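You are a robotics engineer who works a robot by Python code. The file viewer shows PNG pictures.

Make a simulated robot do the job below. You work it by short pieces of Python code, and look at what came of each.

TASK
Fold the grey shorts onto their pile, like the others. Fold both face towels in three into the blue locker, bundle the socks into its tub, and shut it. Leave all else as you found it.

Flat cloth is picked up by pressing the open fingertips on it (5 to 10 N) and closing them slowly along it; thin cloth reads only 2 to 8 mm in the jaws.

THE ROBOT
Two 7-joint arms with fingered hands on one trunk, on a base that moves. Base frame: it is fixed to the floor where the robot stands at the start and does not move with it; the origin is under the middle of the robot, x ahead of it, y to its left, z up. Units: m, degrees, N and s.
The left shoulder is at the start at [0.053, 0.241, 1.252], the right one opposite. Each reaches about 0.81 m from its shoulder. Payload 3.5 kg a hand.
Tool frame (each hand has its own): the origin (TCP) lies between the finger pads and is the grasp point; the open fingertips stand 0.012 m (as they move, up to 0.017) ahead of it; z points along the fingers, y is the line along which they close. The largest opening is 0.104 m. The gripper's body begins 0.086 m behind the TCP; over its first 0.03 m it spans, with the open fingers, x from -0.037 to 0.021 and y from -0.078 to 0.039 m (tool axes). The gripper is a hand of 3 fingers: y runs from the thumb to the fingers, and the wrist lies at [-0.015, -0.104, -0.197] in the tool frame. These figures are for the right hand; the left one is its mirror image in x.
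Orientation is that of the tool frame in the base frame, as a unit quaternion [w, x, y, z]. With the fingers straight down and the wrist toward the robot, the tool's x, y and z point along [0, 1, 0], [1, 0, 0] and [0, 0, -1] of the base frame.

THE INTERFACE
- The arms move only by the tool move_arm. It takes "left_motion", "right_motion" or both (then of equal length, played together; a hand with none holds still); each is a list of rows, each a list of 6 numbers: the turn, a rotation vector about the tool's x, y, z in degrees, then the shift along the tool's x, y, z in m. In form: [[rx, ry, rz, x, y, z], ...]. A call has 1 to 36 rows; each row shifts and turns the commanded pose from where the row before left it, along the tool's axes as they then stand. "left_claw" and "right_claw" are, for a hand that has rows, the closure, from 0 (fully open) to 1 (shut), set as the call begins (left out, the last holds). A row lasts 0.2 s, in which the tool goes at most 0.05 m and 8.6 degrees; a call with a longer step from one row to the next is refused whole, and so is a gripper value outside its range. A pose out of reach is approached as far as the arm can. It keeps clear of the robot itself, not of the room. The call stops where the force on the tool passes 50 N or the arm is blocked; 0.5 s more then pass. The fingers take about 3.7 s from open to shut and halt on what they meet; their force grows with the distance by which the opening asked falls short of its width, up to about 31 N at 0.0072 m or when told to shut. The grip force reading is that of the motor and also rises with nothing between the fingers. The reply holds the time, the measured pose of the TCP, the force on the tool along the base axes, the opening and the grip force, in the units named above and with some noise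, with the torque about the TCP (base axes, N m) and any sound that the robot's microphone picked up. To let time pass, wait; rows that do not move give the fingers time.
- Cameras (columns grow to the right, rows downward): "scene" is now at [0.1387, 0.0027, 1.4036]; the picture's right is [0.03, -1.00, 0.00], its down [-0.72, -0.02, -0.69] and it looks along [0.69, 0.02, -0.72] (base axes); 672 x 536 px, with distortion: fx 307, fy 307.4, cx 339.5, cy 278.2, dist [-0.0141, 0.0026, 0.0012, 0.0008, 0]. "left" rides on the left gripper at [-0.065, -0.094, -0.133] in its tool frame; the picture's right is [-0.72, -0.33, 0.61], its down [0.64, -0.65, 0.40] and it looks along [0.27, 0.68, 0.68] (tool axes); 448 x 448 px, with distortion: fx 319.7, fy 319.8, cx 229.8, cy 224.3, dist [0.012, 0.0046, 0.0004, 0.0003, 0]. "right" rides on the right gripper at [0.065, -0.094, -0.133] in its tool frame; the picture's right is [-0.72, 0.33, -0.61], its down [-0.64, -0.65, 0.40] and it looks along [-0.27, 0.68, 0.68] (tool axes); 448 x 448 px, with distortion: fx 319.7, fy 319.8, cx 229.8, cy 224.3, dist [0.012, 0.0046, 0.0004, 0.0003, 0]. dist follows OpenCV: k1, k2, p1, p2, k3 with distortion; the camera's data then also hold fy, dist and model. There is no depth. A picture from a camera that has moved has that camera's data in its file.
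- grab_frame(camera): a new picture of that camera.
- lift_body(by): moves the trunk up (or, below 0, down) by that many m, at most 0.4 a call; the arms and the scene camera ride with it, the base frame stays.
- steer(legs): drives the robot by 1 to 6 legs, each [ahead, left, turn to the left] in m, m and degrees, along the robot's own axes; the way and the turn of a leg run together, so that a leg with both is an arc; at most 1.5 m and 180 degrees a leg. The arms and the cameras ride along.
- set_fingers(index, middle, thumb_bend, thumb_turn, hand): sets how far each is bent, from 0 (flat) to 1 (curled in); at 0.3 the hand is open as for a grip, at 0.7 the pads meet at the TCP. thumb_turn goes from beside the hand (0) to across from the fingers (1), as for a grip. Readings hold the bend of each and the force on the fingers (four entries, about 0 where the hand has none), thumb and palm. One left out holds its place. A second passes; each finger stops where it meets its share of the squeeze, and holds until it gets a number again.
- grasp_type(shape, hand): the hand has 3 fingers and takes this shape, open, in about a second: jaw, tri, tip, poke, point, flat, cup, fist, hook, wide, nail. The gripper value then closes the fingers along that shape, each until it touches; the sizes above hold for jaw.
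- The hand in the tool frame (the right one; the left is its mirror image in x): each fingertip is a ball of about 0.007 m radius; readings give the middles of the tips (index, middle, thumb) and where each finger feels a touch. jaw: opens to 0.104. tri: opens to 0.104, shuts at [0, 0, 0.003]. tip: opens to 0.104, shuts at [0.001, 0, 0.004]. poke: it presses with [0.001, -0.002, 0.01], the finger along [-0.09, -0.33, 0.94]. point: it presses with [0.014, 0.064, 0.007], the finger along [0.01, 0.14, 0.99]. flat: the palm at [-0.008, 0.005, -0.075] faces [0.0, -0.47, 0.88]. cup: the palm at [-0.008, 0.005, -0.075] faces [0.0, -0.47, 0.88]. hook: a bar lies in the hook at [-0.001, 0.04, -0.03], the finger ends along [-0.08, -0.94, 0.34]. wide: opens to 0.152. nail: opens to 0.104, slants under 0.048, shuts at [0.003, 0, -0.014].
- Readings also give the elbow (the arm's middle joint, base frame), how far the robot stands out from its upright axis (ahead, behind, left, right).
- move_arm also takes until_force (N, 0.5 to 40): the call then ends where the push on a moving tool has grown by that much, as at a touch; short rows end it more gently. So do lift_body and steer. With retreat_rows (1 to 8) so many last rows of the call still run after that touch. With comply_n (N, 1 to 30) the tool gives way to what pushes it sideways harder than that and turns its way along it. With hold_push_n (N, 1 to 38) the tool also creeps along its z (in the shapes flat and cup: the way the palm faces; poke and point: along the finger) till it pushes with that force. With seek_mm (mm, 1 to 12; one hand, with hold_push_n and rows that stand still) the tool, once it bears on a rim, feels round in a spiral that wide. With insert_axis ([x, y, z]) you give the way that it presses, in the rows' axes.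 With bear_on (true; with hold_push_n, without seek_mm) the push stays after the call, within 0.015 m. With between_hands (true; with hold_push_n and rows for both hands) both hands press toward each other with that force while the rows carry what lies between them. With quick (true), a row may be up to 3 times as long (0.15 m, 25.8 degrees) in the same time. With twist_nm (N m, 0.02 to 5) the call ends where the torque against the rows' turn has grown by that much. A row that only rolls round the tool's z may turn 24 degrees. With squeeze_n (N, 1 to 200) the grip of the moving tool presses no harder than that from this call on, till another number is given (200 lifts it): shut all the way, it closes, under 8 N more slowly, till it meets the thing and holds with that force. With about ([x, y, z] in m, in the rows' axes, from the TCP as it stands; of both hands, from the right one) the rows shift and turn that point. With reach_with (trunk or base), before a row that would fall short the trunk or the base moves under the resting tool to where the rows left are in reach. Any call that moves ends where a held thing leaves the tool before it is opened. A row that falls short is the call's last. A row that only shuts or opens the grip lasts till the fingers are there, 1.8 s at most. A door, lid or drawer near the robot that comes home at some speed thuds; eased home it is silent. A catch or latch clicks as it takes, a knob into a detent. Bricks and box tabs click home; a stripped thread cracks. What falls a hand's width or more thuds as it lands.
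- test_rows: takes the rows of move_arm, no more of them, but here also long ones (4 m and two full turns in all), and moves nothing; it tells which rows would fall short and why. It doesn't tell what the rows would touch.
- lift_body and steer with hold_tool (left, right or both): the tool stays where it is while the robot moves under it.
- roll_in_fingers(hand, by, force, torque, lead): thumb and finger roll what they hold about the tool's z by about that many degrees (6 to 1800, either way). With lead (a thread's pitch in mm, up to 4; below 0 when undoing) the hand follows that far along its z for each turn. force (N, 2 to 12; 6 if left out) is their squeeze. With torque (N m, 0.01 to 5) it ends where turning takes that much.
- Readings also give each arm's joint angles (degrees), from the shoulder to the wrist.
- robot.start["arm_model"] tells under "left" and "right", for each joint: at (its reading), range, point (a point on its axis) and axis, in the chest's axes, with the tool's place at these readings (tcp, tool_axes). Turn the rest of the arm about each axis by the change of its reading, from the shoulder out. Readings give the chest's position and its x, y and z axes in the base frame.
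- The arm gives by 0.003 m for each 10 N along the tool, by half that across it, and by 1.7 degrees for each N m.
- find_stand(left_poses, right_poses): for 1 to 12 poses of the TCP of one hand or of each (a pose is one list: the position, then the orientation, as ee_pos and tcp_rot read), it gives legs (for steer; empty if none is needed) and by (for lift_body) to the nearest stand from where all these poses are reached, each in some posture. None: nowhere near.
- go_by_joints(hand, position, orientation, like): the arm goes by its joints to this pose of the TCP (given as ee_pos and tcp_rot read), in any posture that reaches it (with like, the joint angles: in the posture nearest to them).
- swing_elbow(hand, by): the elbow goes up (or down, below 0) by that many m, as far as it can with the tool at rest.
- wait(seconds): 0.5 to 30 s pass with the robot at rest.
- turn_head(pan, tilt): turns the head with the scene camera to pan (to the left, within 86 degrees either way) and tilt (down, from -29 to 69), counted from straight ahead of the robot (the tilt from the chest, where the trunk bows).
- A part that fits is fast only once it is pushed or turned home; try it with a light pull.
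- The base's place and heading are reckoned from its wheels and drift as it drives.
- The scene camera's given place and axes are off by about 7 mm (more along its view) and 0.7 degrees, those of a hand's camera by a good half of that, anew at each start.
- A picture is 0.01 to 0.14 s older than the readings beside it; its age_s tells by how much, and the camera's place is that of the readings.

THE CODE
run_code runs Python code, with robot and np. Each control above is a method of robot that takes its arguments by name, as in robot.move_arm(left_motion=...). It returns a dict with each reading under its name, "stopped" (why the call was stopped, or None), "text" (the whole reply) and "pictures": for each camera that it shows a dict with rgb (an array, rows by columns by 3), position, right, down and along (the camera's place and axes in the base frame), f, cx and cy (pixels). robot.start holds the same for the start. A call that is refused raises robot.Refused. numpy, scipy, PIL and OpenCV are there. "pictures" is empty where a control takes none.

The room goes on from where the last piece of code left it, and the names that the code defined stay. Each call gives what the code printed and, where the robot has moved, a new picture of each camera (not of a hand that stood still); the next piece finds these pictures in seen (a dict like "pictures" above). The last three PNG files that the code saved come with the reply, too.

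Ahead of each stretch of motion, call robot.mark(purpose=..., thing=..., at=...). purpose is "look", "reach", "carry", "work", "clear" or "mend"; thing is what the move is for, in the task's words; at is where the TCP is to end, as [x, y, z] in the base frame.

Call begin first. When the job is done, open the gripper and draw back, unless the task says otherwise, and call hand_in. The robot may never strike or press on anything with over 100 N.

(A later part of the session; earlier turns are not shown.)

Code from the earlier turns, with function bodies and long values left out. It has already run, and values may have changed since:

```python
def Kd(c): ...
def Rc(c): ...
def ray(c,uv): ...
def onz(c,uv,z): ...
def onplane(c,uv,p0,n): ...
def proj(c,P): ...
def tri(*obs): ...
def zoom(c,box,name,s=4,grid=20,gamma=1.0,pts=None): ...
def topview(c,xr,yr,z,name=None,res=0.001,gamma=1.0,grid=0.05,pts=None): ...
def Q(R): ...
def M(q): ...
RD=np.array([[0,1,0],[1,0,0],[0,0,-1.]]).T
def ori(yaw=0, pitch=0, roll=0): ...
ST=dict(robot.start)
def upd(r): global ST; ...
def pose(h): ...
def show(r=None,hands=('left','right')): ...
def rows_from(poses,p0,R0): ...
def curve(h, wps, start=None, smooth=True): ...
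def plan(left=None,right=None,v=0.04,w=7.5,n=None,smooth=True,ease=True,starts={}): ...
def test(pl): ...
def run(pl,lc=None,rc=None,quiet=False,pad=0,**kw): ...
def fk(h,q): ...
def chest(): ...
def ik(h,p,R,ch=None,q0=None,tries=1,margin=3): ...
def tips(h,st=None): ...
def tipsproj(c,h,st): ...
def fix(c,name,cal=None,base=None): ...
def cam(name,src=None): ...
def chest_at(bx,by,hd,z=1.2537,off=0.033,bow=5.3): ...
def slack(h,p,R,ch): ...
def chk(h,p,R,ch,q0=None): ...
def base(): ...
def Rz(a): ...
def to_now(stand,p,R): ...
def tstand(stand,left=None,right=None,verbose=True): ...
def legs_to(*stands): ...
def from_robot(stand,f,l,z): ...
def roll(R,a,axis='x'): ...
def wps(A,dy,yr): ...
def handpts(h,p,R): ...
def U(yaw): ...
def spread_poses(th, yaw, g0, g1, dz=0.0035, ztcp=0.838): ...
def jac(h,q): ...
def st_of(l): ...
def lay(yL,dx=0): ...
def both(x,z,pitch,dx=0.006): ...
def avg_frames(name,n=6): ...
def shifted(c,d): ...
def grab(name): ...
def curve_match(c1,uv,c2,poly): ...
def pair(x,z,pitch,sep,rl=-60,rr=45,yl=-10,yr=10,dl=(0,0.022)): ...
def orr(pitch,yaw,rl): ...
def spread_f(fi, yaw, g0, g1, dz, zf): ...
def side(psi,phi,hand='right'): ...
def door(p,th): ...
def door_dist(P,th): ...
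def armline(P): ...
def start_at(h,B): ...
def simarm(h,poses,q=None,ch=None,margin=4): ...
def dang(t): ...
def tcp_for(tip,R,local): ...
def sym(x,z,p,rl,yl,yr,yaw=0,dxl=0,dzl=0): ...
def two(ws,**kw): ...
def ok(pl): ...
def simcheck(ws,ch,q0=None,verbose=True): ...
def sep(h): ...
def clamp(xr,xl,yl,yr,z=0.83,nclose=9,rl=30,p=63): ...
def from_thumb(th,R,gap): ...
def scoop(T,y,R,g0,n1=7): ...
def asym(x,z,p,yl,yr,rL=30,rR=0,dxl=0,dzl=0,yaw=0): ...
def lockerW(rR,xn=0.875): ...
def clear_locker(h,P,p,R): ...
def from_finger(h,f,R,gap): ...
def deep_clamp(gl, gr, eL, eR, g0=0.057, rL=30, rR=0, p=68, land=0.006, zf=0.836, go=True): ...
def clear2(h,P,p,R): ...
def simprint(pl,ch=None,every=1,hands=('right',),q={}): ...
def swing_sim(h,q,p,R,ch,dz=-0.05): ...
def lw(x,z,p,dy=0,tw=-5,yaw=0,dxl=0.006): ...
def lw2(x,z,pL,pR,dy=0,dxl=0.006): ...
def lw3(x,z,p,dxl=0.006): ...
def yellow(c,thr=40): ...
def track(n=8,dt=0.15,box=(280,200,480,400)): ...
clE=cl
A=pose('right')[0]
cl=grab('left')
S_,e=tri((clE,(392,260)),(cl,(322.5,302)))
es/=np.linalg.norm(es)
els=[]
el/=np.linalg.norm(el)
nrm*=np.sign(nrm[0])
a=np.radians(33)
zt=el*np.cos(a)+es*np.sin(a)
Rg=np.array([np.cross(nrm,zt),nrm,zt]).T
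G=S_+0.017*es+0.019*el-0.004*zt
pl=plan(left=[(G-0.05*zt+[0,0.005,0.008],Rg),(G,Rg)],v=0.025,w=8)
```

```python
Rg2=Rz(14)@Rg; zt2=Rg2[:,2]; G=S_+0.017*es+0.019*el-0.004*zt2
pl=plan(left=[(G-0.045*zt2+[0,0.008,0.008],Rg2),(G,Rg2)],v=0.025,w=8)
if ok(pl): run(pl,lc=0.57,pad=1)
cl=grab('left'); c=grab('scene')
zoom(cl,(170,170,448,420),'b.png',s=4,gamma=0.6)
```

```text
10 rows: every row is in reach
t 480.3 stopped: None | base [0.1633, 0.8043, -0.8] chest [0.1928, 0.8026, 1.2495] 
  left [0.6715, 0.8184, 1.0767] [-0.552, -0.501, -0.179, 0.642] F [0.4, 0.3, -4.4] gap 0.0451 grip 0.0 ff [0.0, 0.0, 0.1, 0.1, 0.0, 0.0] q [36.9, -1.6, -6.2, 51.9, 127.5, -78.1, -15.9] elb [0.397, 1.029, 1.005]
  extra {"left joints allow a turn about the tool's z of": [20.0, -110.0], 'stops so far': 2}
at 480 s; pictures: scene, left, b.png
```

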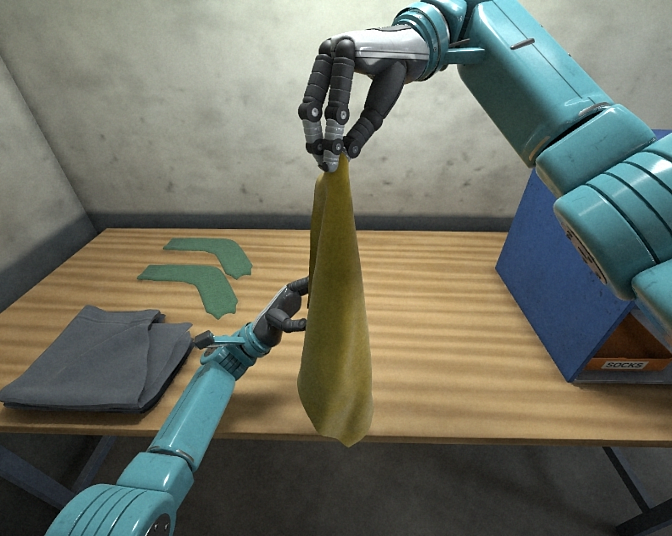

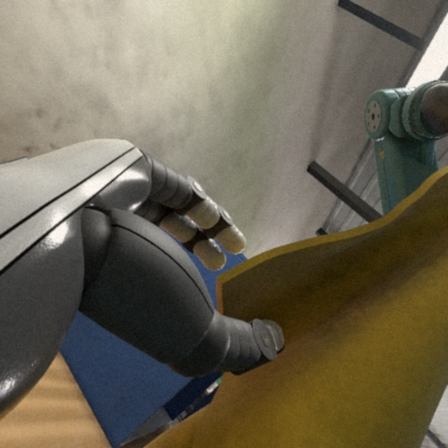

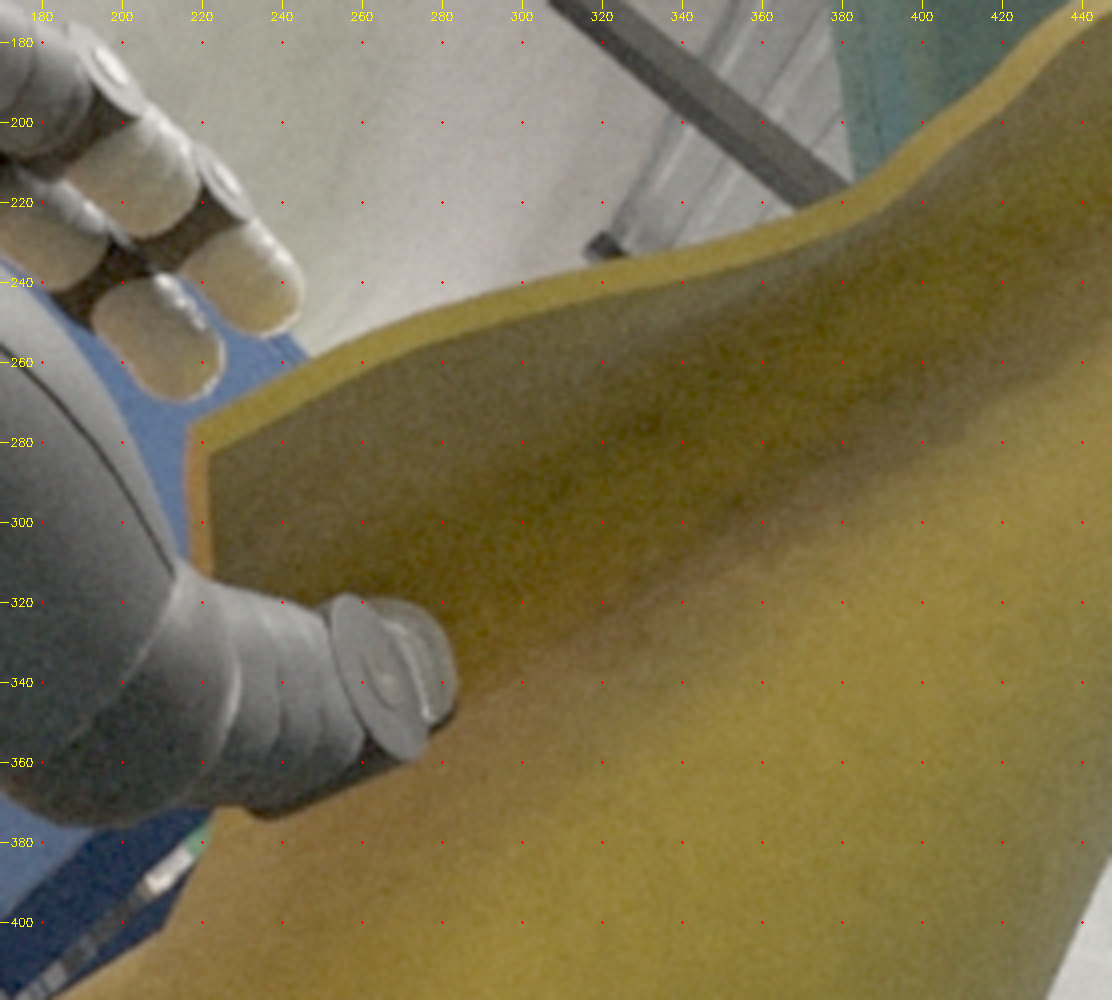

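```python
print(proj(cl,S_),tri((cl,(219.5,279)),(clE,(392,260))))
r=upd(robot.move_arm(left_motion=[[0]*6]*11,left_claw=1)); show(r,('left',)); print(sep('left'),ST['left_fingertips'])
cl=grab('left'); zoom(cl,(170,170,448,420),'b.png',s=4,gamma=0.6)
```

```text
[204.9442 272.2429] (array([0.6769, 0.8364, 1.0672]), [[-0.5, -4.4], [0.7, 2.1]])
t 484.7 stopped: None | base [0.1633, 0.8043, -0.8] chest [0.1928, 0.8025, 1.2495] 
  left [0.6717, 0.8186, 1.0766] [-0.553, -0.501, -0.179, 0.642] F [0.4, 0.4, -4.3] gap 0.0 grip 30.9 ff [0.0, 0.0, 0.1, 0.0, 0.0, 0.1] q [36.9, -1.6, -6.2, 51.9, 127.5, -78.1, -15.9] elb [0.397, 1.029, 1.005]
  extra {'left_mean force': [0.36, 0.31, -4.23], 'right_mean force': [-0.54, 0.56, 1.09], "left joints allow a turn about the tool's z of": [20.0, -110.0], 'stops so far': 2}
[0.0128 0.0155] [[-0.0063, 0.0015, 0.0039], [0.0112, -0.0007, 0.0037], [-0.001, -0.0102, 0.0038]]
at 485 s; pictures: scene, left, b.png
```

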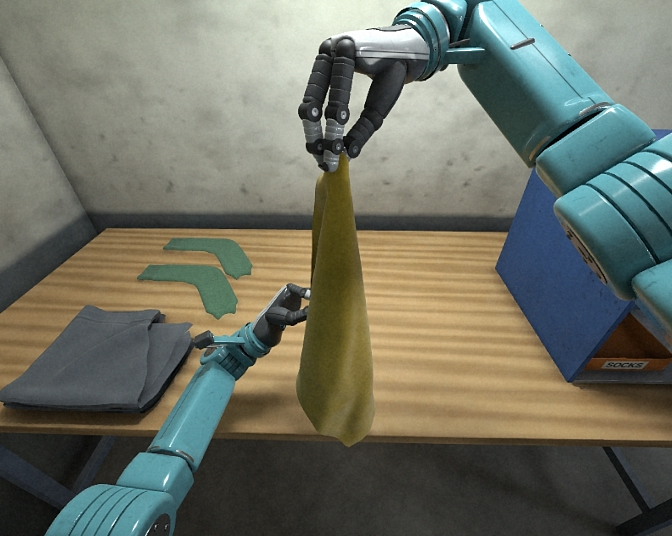

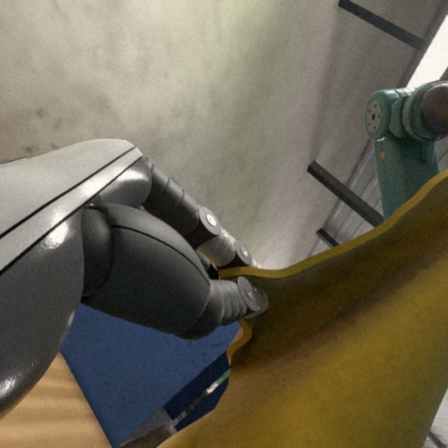

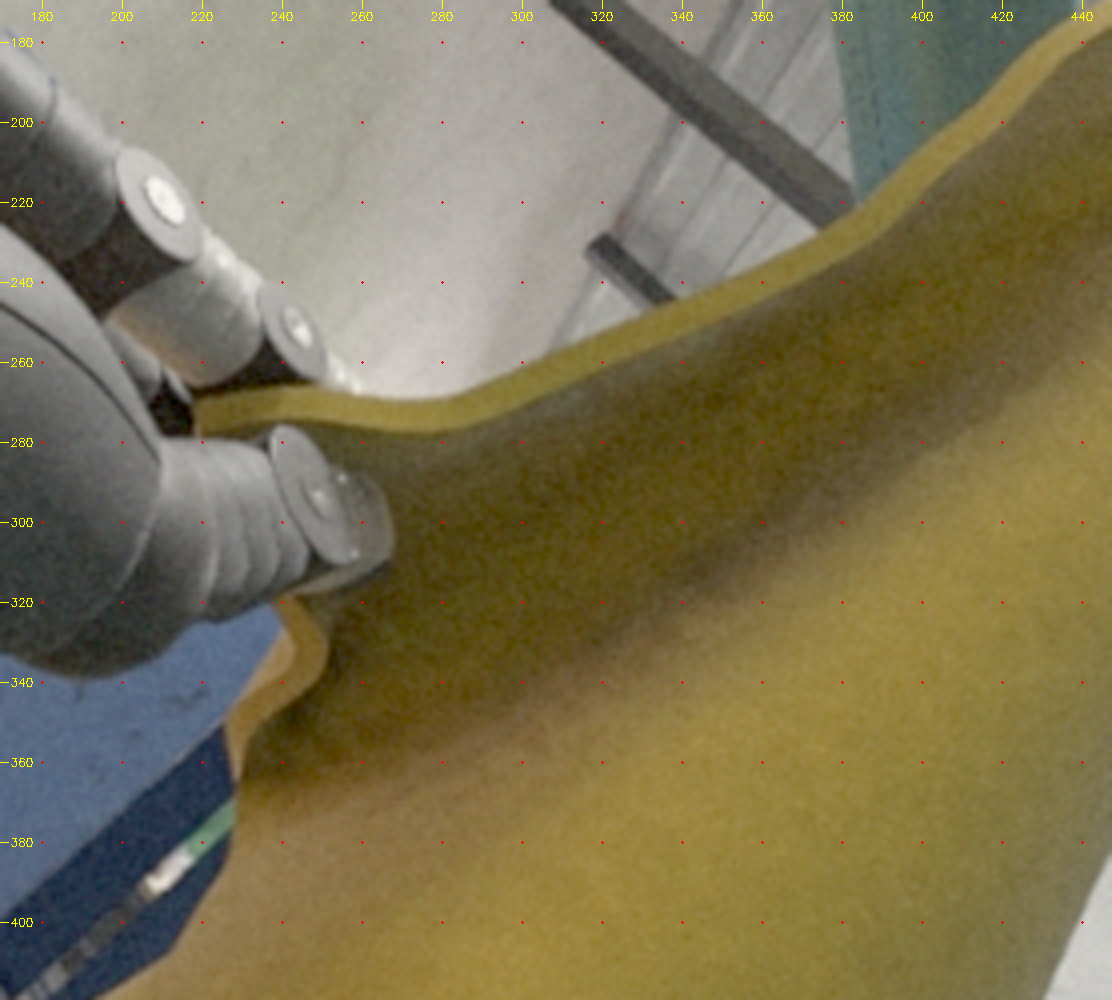

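```python
robot.mark(purpose='work',thing='yellow face towel',at=[0.68,0.88,1.335])
WL=[([0.675,0.90,1.14],Rz(-12)@roll(RD,-95)),([0.68,0.925,1.25],orr(5,-5,-60)),([0.68,0.885,1.335],orr(8,0,-25))]
WR=[([0.615,0.755,1.305],Rz(90)@orr(38,0,3)),([0.625,0.70,1.26],Rz(65)@orr(55,0,5)),([0.64,0.725,1.175],Rz(50)@orr(65,0,12))]
pl=plan(left=WL,right=WR,v=0.03,w=7)
print(np.round([np.linalg.norm(a[0]-b[0]) for a,b in zip(pl['left'][1],pl['right'][1])],3))
if ok(pl): run(pl,pad=2)
```

```text
[0.244 0.239 0.235 0.232 0.229 0.227 0.225 0.225 0.228 0.231 0.232 0.23  0.228 0.226 0.226 0.228 0.23 ]
17 rows: every row is in reach
t 489.0 stopped: None | base [0.1633, 0.8043, -0.8] chest [0.1928, 0.8027, 1.2492] 
  left [0.6805, 0.8854, 1.3343] [0.2, 0.702, 0.675, -0.108] F [-0.1, 0.3, -3.8] gap 0.0 grip 30.6 ff [0.0, 0.0, 0.1, 0.1, 0.2, 0.0] q [101.7, 30.1, -48.2, 98.8, 68.7, -94.3, 68.0] elb [0.485, 1.172, 1.296]
  right [0.6406, 0.7254, 1.1744] [0.098, 0.232, 0.809, 0.532] F [0.8, 1.4, 4.1] gap 0.0 grip 31.1 ff [0.0, 0.1, 0.1, 0.1, 0.0, 0.0] q [32.9, 41.6, -26.4, 117.9, 109.3, -22.3, -43.0] elb [0.339, 0.37, 1.051]
  extra {'left_mean force': [0.19, 0.08, -3.43], 'right_mean force': [0.79, 1.38, 3.87], "left joints allow a turn about the tool's z of": [130.0, -100.0], "right joints allow a turn about the tool's z of": [0.0, -180.0], 'stops so far': 2}
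at 489 s; pictures: scene, right, left
```

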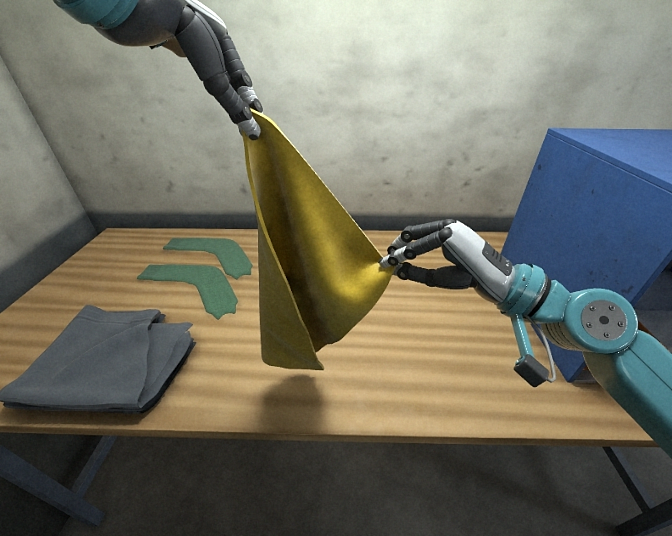

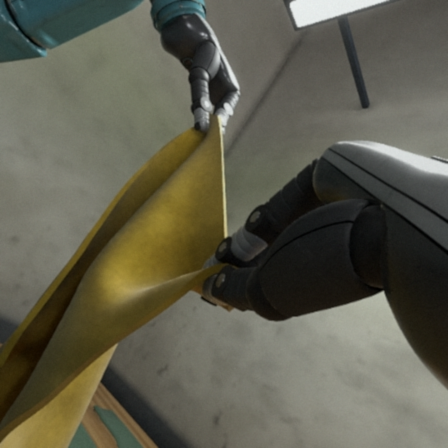

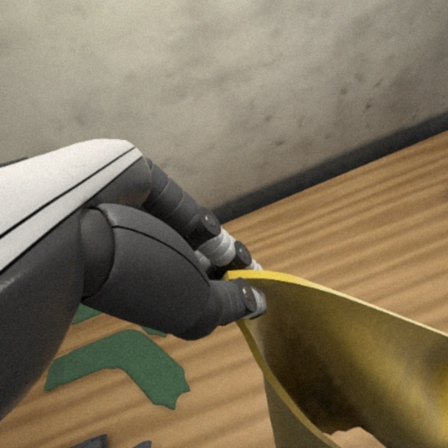

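```python
run({'right':([[0]*6]*4,None)},rc=0.55,quiet=True)
robot.mark(purpose='reach',thing='yellow face towel',at=[0.68,0.83,1.09])
pl=plan(right=[([0.635,0.69,1.15],Rz(30)@orr(45,0,35)),([0.66,0.70,1.08],Rz(-10)@roll(RD,80))],v=0.03,w=8)
if ok(pl):
    run(pl); upd(robot.wait(seconds=4))
c=grab('scene'); cr=grab('right')
zoom(c,(200,100,400,400),'a.png',s=4,gamma=0.7)
```

```text
12 rows: every row is in reach
t 498.6 stopped: None | base [0.1633, 0.8043, -0.8] chest [0.1928, 0.8025, 1.2495] 
  right [0.6608, 0.7014, 1.0801] [-0.412, 0.586, 0.492, 0.495] F [0.1, 1.4, 4.3] gap 0.0468 grip 0.0 ff [0.0, 0.1, 0.0, 0.1, 0.1, 0.0] q [22.0, 41.0, -26.5, 118.0, 54.2, -26.4, 76.8] elb [0.3, 0.372, 1.0291]
  extra {"right joints allow a turn about the tool's z of": [140.0, -360.0], 'stops so far': 2}
at 503 s; pictures: scene, right, a.png
```

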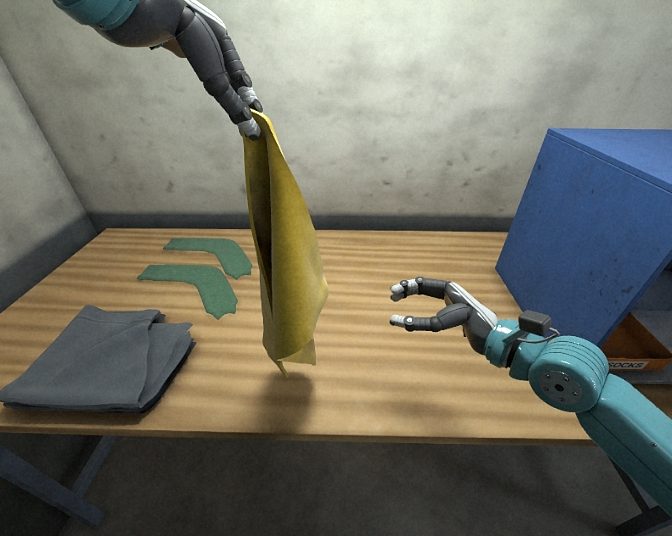

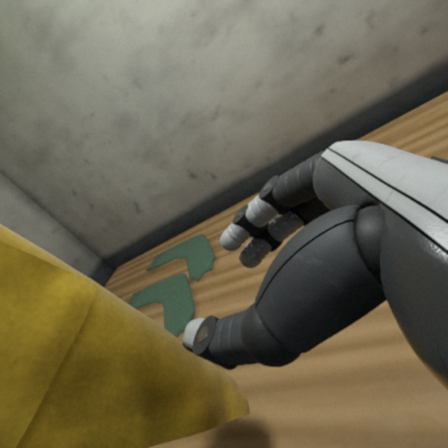

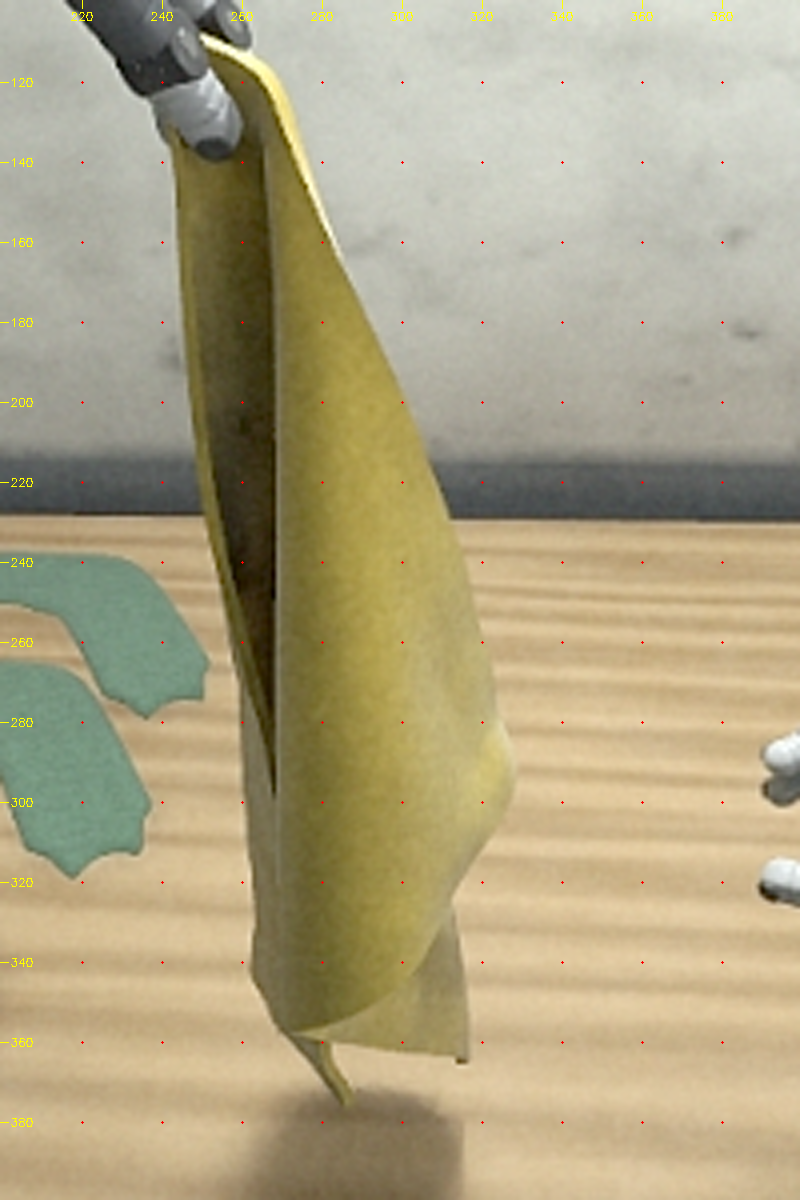

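```python
cr=avg_frames('right',6); c=avg_frames('scene',6)
zoom(cr,(0,200,280,448),'a.png',s=4,gamma=0.7)
zoom(c,(290,240,350,340),'b.png',s=10,gamma=0.7)
cl=avg_frames('left',4); zoom(cl,(180,220,448,448),'c.png',s=4,gamma=0.7)
print(tri((c,(326,286)),(cr,(97,287))))
```

```text
(array([0.6814, 0.8112, 1.1034]), [[0.1, -0.5], [0.1, 1.1]])
at 503 s; pictures: a.png, b.png, c.png
```

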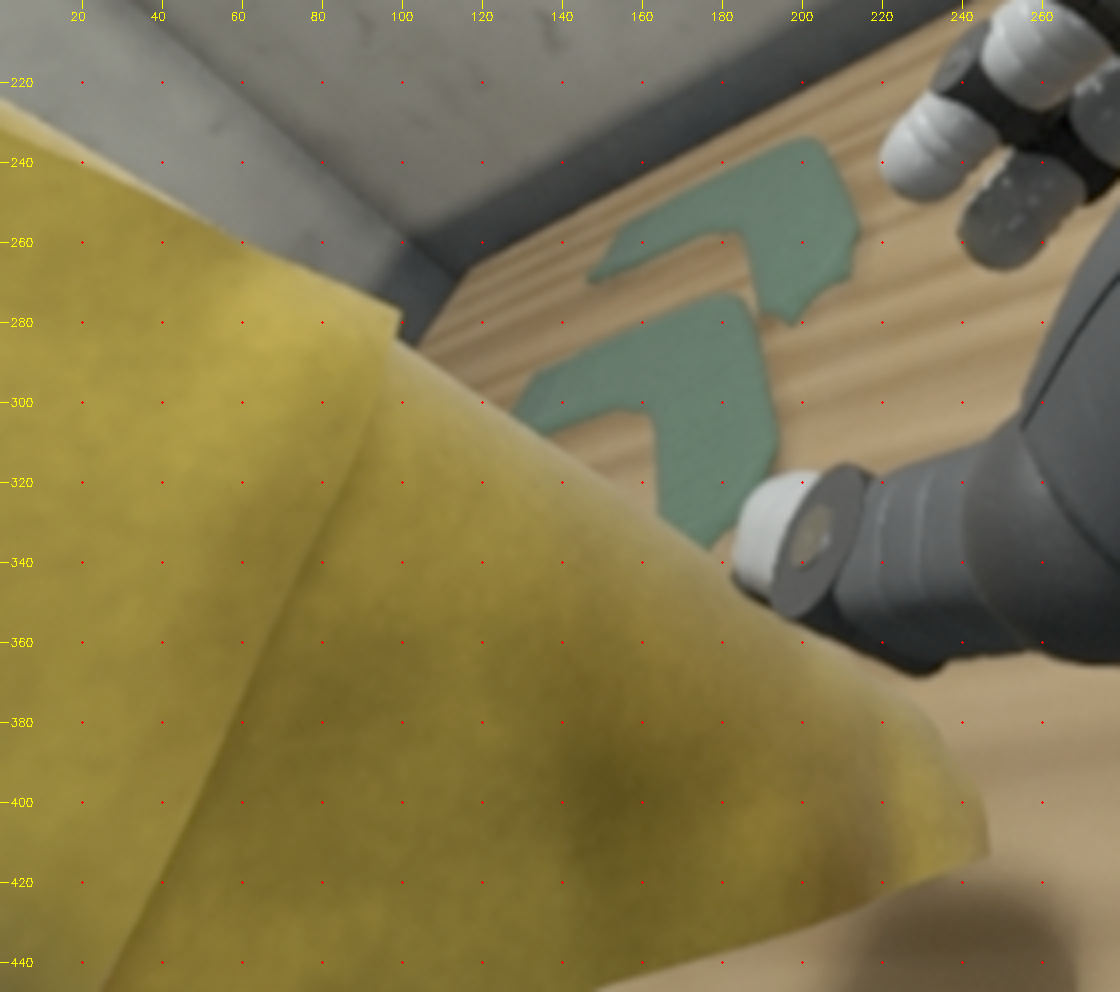

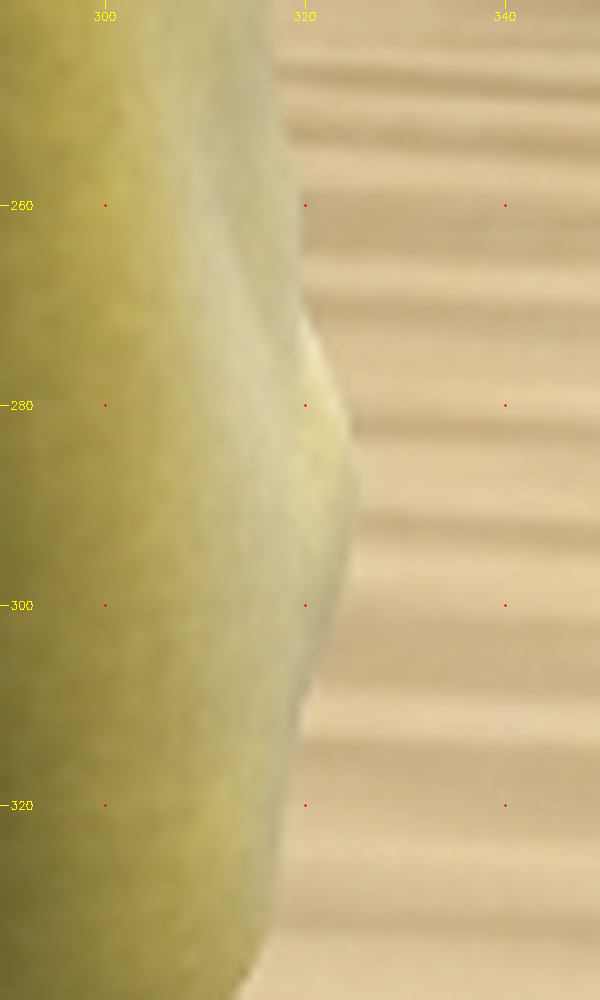

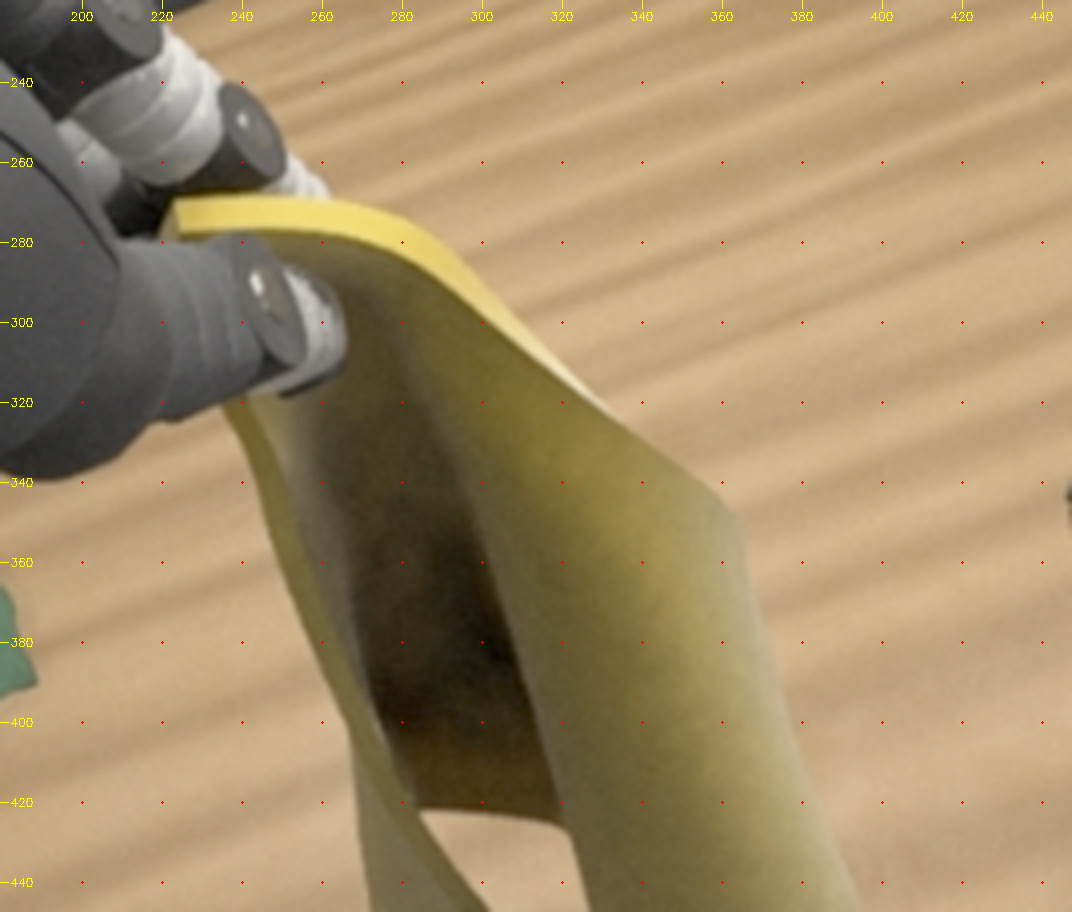

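```python
pl=plan(left=[([0.665,0.875,1.33],Rz(-70)@orr(8,0,-22))],w=5.5)
if ok(pl):
    run(pl); upd(robot.wait(seconds=4))
c=avg_frames('scene',4); cr=avg_frames('right',4)
zoom(c,(220,100,420,400),'a.png',s=4,gamma=0.7)
zoom(cr,(0,170,280,448),'b.png',s=4,gamma=0.7)
```

```text
14 rows: every row is in reach
t 506.5 stopped: None | base [0.1633, 0.8043, -0.8] chest [0.1929, 0.8022, 1.2495] 
  left [0.6649, 0.8746, 1.3303] [0.099, 0.967, 0.159, -0.175] F [0.5, 0.3, -2.5] gap 0.0 grip 30.7 ff [0.0, 0.1, 0.0, 0.0, 0.0, 0.1] q [102.5, 14.9, -38.2, 52.6, 101.6, -103.8, -12.3] elb [0.507, 1.1, 1.306]
  extra {"left joints allow a turn about the tool's z of": [20.0, -120.0], 'stops so far': 2}
at 511 s; pictures: scene, left, a.png, b.png
```

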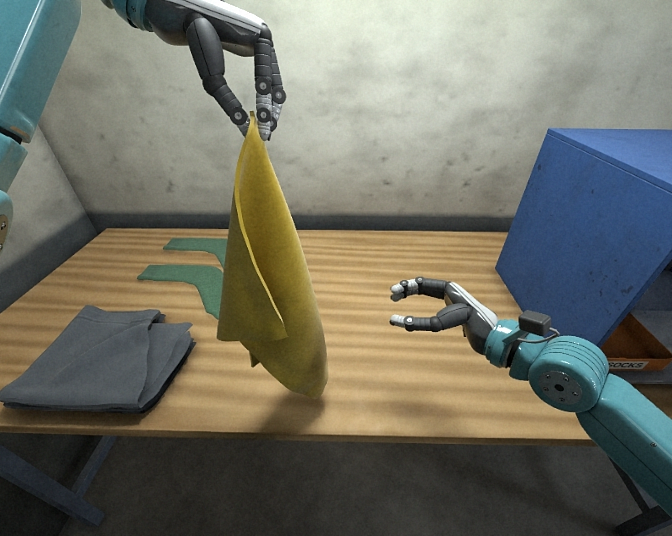

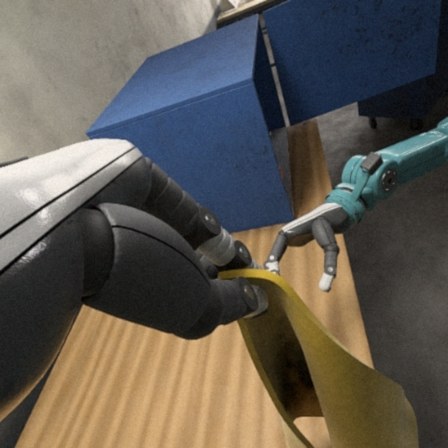

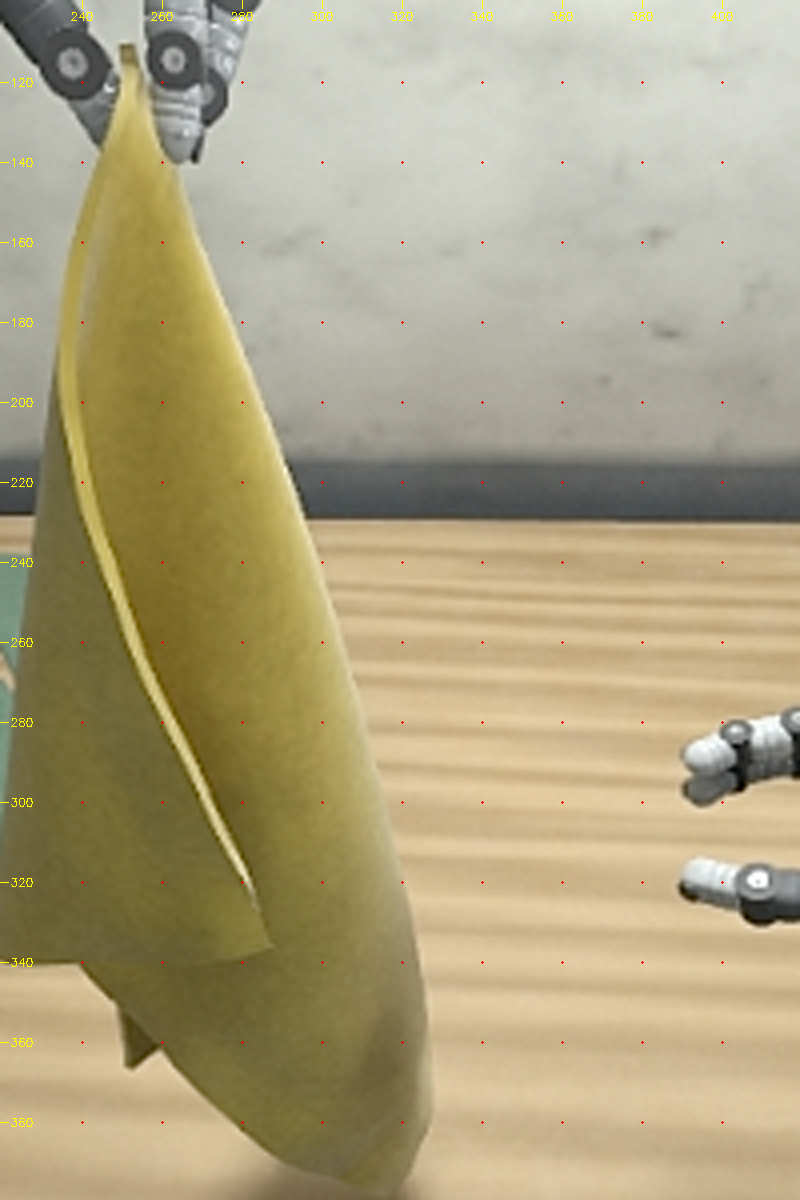

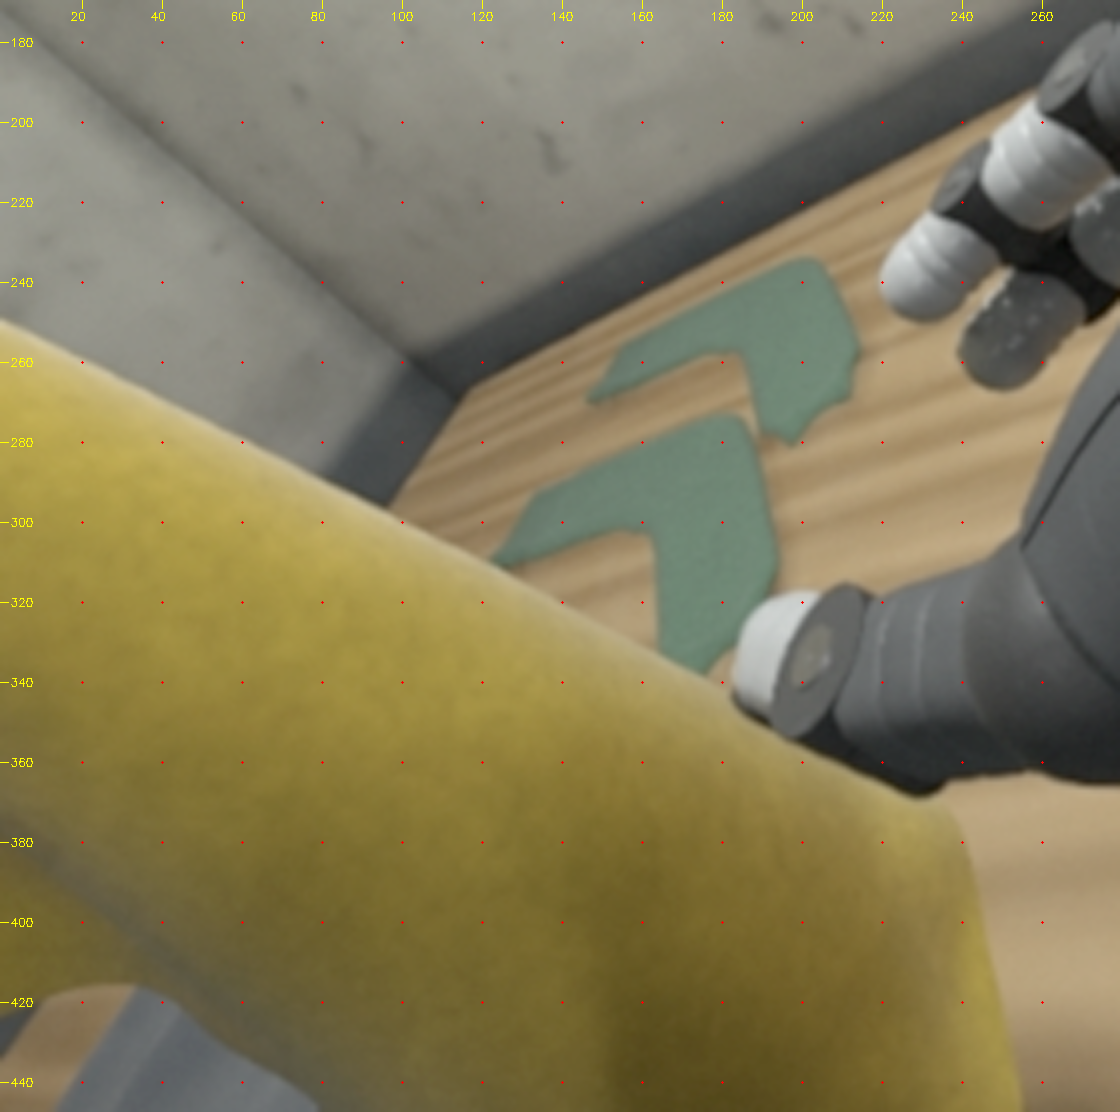

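```python
cl=avg_frames('left',6); zoom(cl,(230,250,448,448),'c.png',s=5,gamma=0.7)
v=ray(c,(287.5,336)); o=np.array(c['position']); A=pose('left')[0]
for t in np.arange(0.38,0.50,0.01): P=o+v/np.linalg.norm(v)*t; print(round(t,2),P.round(3),round(np.linalg.norm(P-A),3),proj(cl,P).round(),proj(cr,P).round())
```

```text
0.38 [0.561 0.855 1.125] 0.231 [427. 378.] [-128.  480.]
0.39 [0.568 0.857 1.117] 0.235 [419. 383.] [-98. 469.]
0.4 [0.574 0.858 1.11 ] 0.239 [412. 389.] [-71. 460.]
0.41 [0.581 0.86  1.103] 0.243 [405. 394.] [-48. 451.]
0.42 [0.587 0.861 1.095] 0.248 [398. 399.] [-26. 444.]
0.43 [0.594 0.863 1.088] 0.253 [391. 404.] [ -7. 437.]
0.44 [0.6   0.864 1.08 ] 0.258 [385. 408.] [ 10. 431.]
0.45 [0.607 0.866 1.073] 0.264 [378. 413.] [ 26. 425.]
0.46 [0.613 0.867 1.065] 0.27 [372. 417.] [ 41. 420.]
0.47 [0.62  0.869 1.058] 0.276 [367. 422.] [ 54. 415.]
0.48 [0.627 0.87  1.051] 0.282 [361. 426.] [ 67. 411.]
0.49 [0.633 0.872 1.043] 0.289 [356. 430.] [ 79. 407.]
at 511 s; pictures: c.png
```

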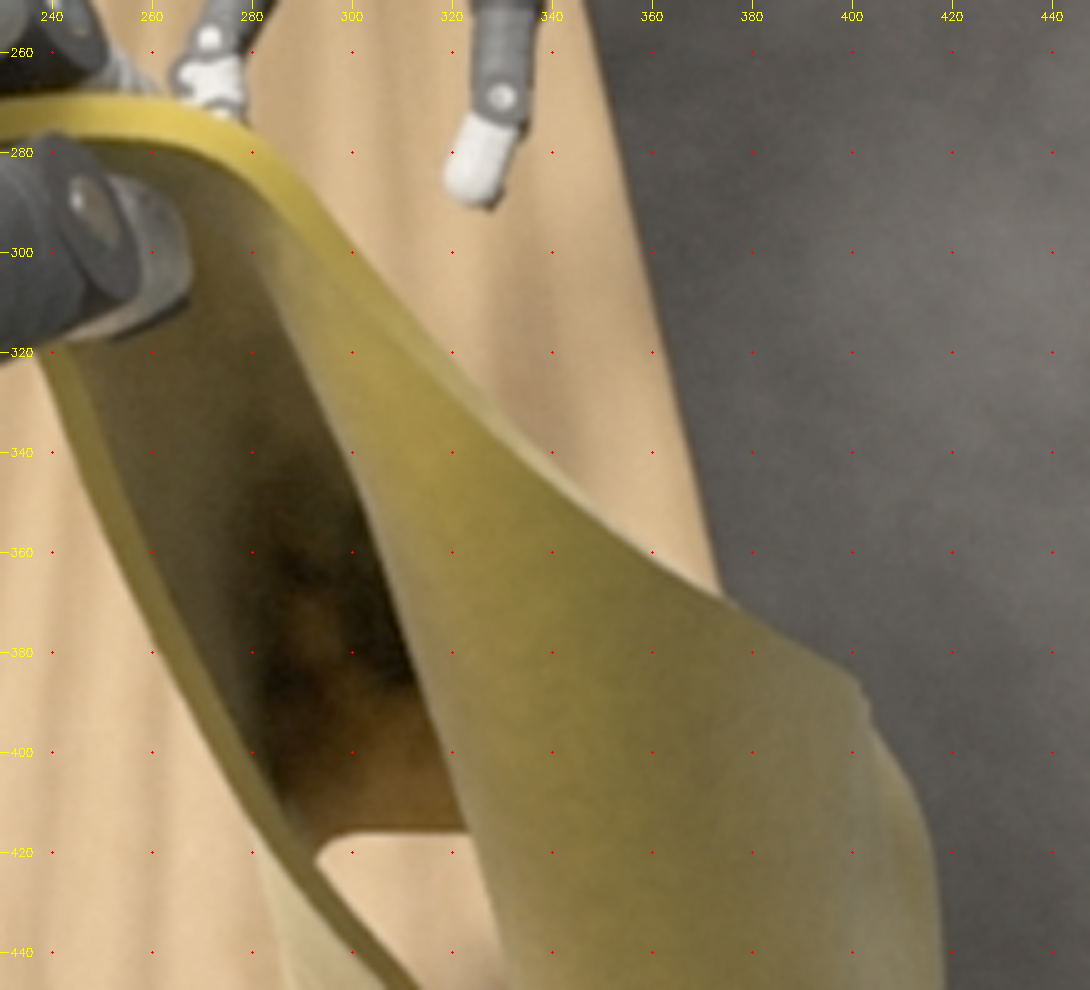

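```python
poly=[(404,396),(402,386),(374,369),(350,354),(330,337),(305,310)]
for uv in[(287.5,336),(282,320),(270,297),(257,270),(245,235)]: print(uv,[np.round(x,3) for x in curve_match(c,uv,cl,poly)])
poly=[(404,396),(412,405),(417,420),(418,447)]
for uv in[(270,338.5),(250,340),(230,340)]: print(uv,[np.round(x,3) for x in curve_match(c,uv,cl,poly)])
poly=[(0,250),(100,300),(178,340),(237,373),(254,447)]
for uv in[(305,255),(316,295),(323,325),(327,365)]: print(uv,[np.round(x,3) for x in curve_match(c,uv,cr,poly)])
```

```text
(287.5, 336) [array([0.582, 0.86 , 1.102]), array([404., 395.]), array([[-0.,  0.],
       [-0., -0.]])]
(282, 320) [array([0.584, 0.864, 1.129]), array([403., 389.]), array([[ 0., -0.],
       [ 0.,  0.]])]
(270, 297) [array([0.587, 0.875, 1.164]), array([402., 387.]), array([[-0.,  0.],
       [-0., -0.]])]
(257, 270) [array([0.593, 0.885, 1.201]), array([399., 384.]), array([[-0. ,  0. ],
       [-0. , -0.1]])]
(245, 235) [array([0.603, 0.894, 1.24 ]), array([385., 375.]), array([[ 0., -0.],
       [ 0.,  0.]])]
(270, 338.5) [array([0.578, 0.882, 1.101]), array([417., 422.]), array([[ 0., -0.],
       [ 0.,  0.]])]
(250, 340) [array([0.581, 0.904, 1.099]), array([418., 447.]), array([[ 3.6, -1.9],
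       [ 5.4,  6.4]])]
(230, 340) [array([0.577, 0.916, 1.113]), array([418., 447.]), array([[11.6, -6.5],
       [19. , 20.4]])]
(305, 255) [array([0.676, 0.839, 1.164]), array([  3., 252.]), array([[-0. ,  0.1],
       [-0. , -0.3]])]
(316, 295) [array([0.689, 0.828, 1.078]), array([113., 307.]), array([[ 0. , -0.2],
       [ 0.1,  0.4]])]
(323, 325) [array([0.703, 0.82 , 0.992]), array([194., 349.]), array([[ 0. ,  0.2],
       [-0.1, -0.3]])]
(327, 365) [array([0.677, 0.815, 0.907]), array([248., 421.]), array([[ 0. ,  0.2],
       [-0.2, -0.5]])]
at 511 s; pictures: none, as the robot has not moved
```

```python
Rg=Rz(-6)@roll(RD,112); G=np.array([0.5815,0.882,1.115])-0.004*Rg[:,2]
robot.mark(purpose='reach',thing='yellow face towel',at=G.round(3).tolist())
pl=plan(right=[([0.59,0.775,1.08],Rz(-8)@roll(RD,100)),(G-0.045*Rg[:,2],Rg),(G,Rg)],v=0.028,w=8)
if ok(pl): run(pl,pad=1)
c=avg_frames('scene',3); cr=avg_frames('right',3)
zoom(c,(220,270,370,400),'a.png',s=6,gamma=0.7)
zoom(cr,(60,150,340,420),'b.png',s=3,gamma=0.7)
```

```text
9 rows: every row is in reach
t 513.4 stopped: None | base [0.1633, 0.8043, -0.8] chest [0.1928, 0.8025, 1.2495] 
  right [0.5805, 0.8776, 1.1137] [-0.556, 0.416, 0.375, 0.614] F [0.9, 2.1, 5.1] gap 0.0468 grip 0.1 ff [0.0, 0.0, 0.1, 0.0, 0.0, 0.0] q [9.7, 8.1, -38.8, 113.9, 45.4, -5.7, 69.1] elb [0.254, 0.537, 0.949]
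  extra {"right joints allow a turn about the tool's z of": [30.0, -360.0], 'stops so far': 2}
at 514 s; pictures: scene, right, a.png, b.png
```

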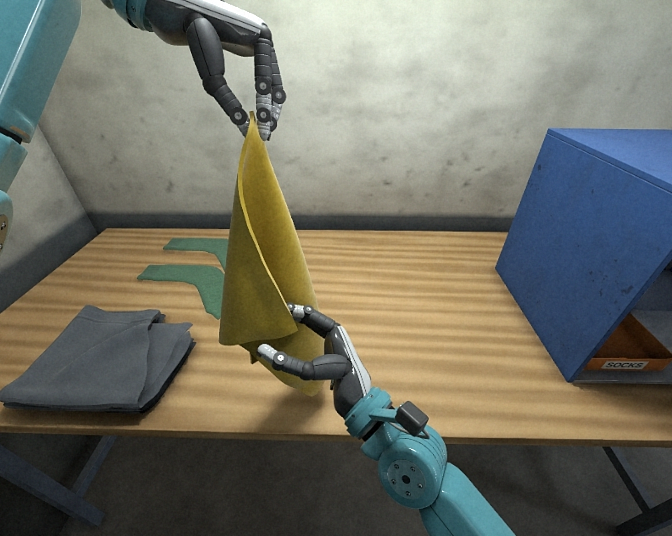

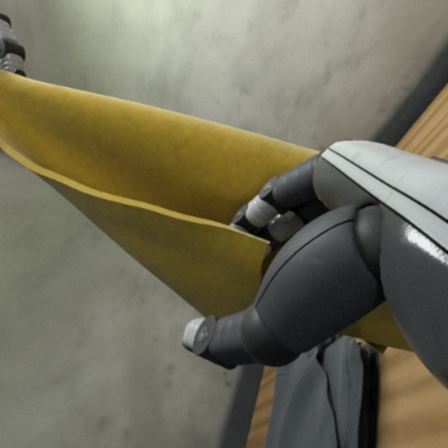

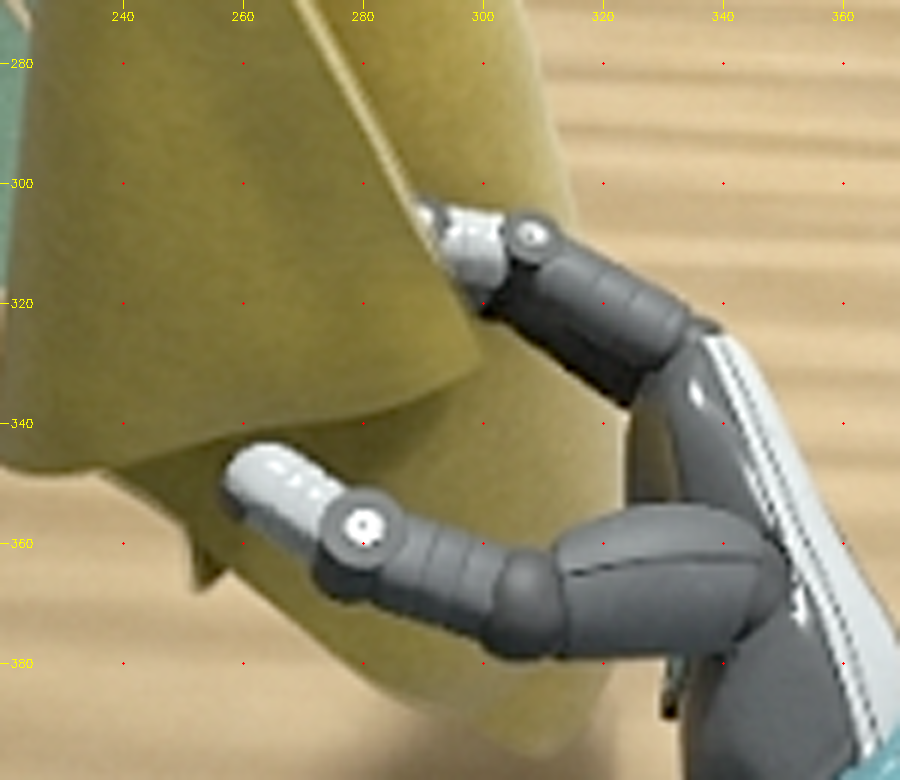

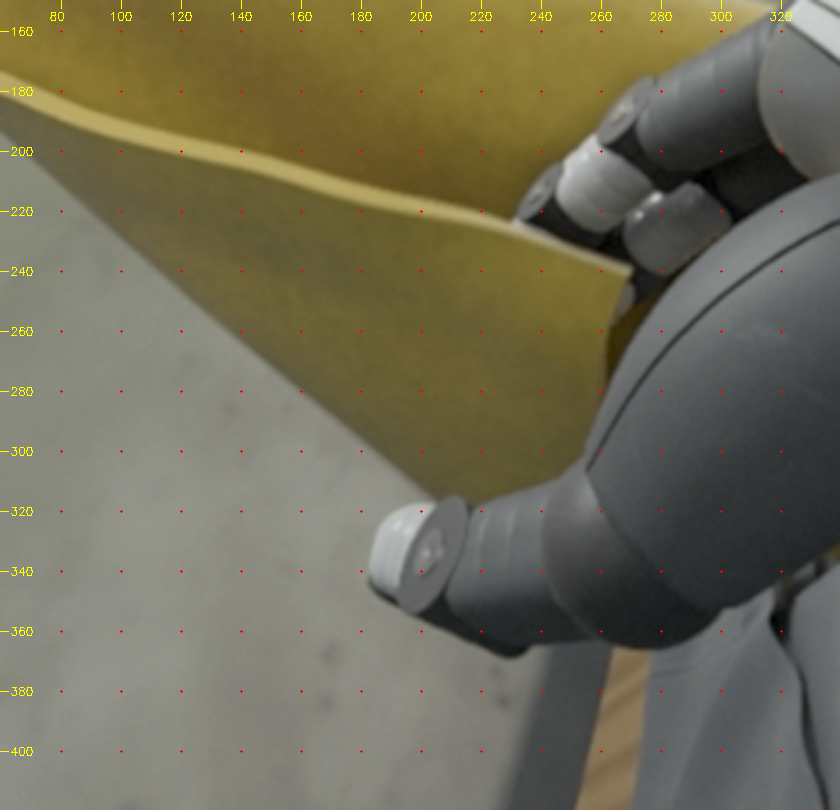

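```python
A2,e=tri((c,(299.5,331)),(cr,(270,240))); print(A2.round(4),e)
poly=[(270,240),(230,225),(180,213),(120,196),(60,176)]
for uv in[(292,313),(283,294),(271,271)]: print(uv,[np.round(x,3) for x in curve_match(c,uv,cr,poly)])
poly=[(268,244),(262,262),(261,280)]
for uv in[(290,335.5),(280,338.5)]: print(uv,[np.round(x,3) for x in curve_match(c,uv,cr,poly)])
p,R=pose('right'); print('corner in tool',(R.T@(A2-p)).round(4))
c2=grab('scene'); zoom(c2,(220,270,370,400),'a.png',s=6,gamma=0.7)
```

```text
[0.5891 0.8445 1.1034] [[0.3, -0.4], [0.0, 1.4]]
(292, 313) [array([0.594, 0.853, 1.131]), array([218., 222.]), array([[ 0., -0.],
       [ 0.,  0.]])]
(283, 294) [array([0.59 , 0.86 , 1.166]), array([153., 205.]), array([[ 0., -0.],
       [ 0.,  0.]])]
(271, 271) [array([0.595, 0.87 , 1.198]), array([103., 190.]), array([[-0. ,  0. ],
       [-0. , -0.1]])]
(290, 335.5) [array([0.583, 0.857, 1.101]), array([262., 267.]), array([[-0. ,  0. ],
       [-0. , -0.1]])]
(280, 338.5) [array([0.585, 0.87 , 1.096]), array([261., 280.]), array([[ 0.7, -1.1],
       [ 0.2,  3.1]])]
corner in tool [ 0.0024  0.0119 -0.0336]
at 515 s; pictures: a.png
```

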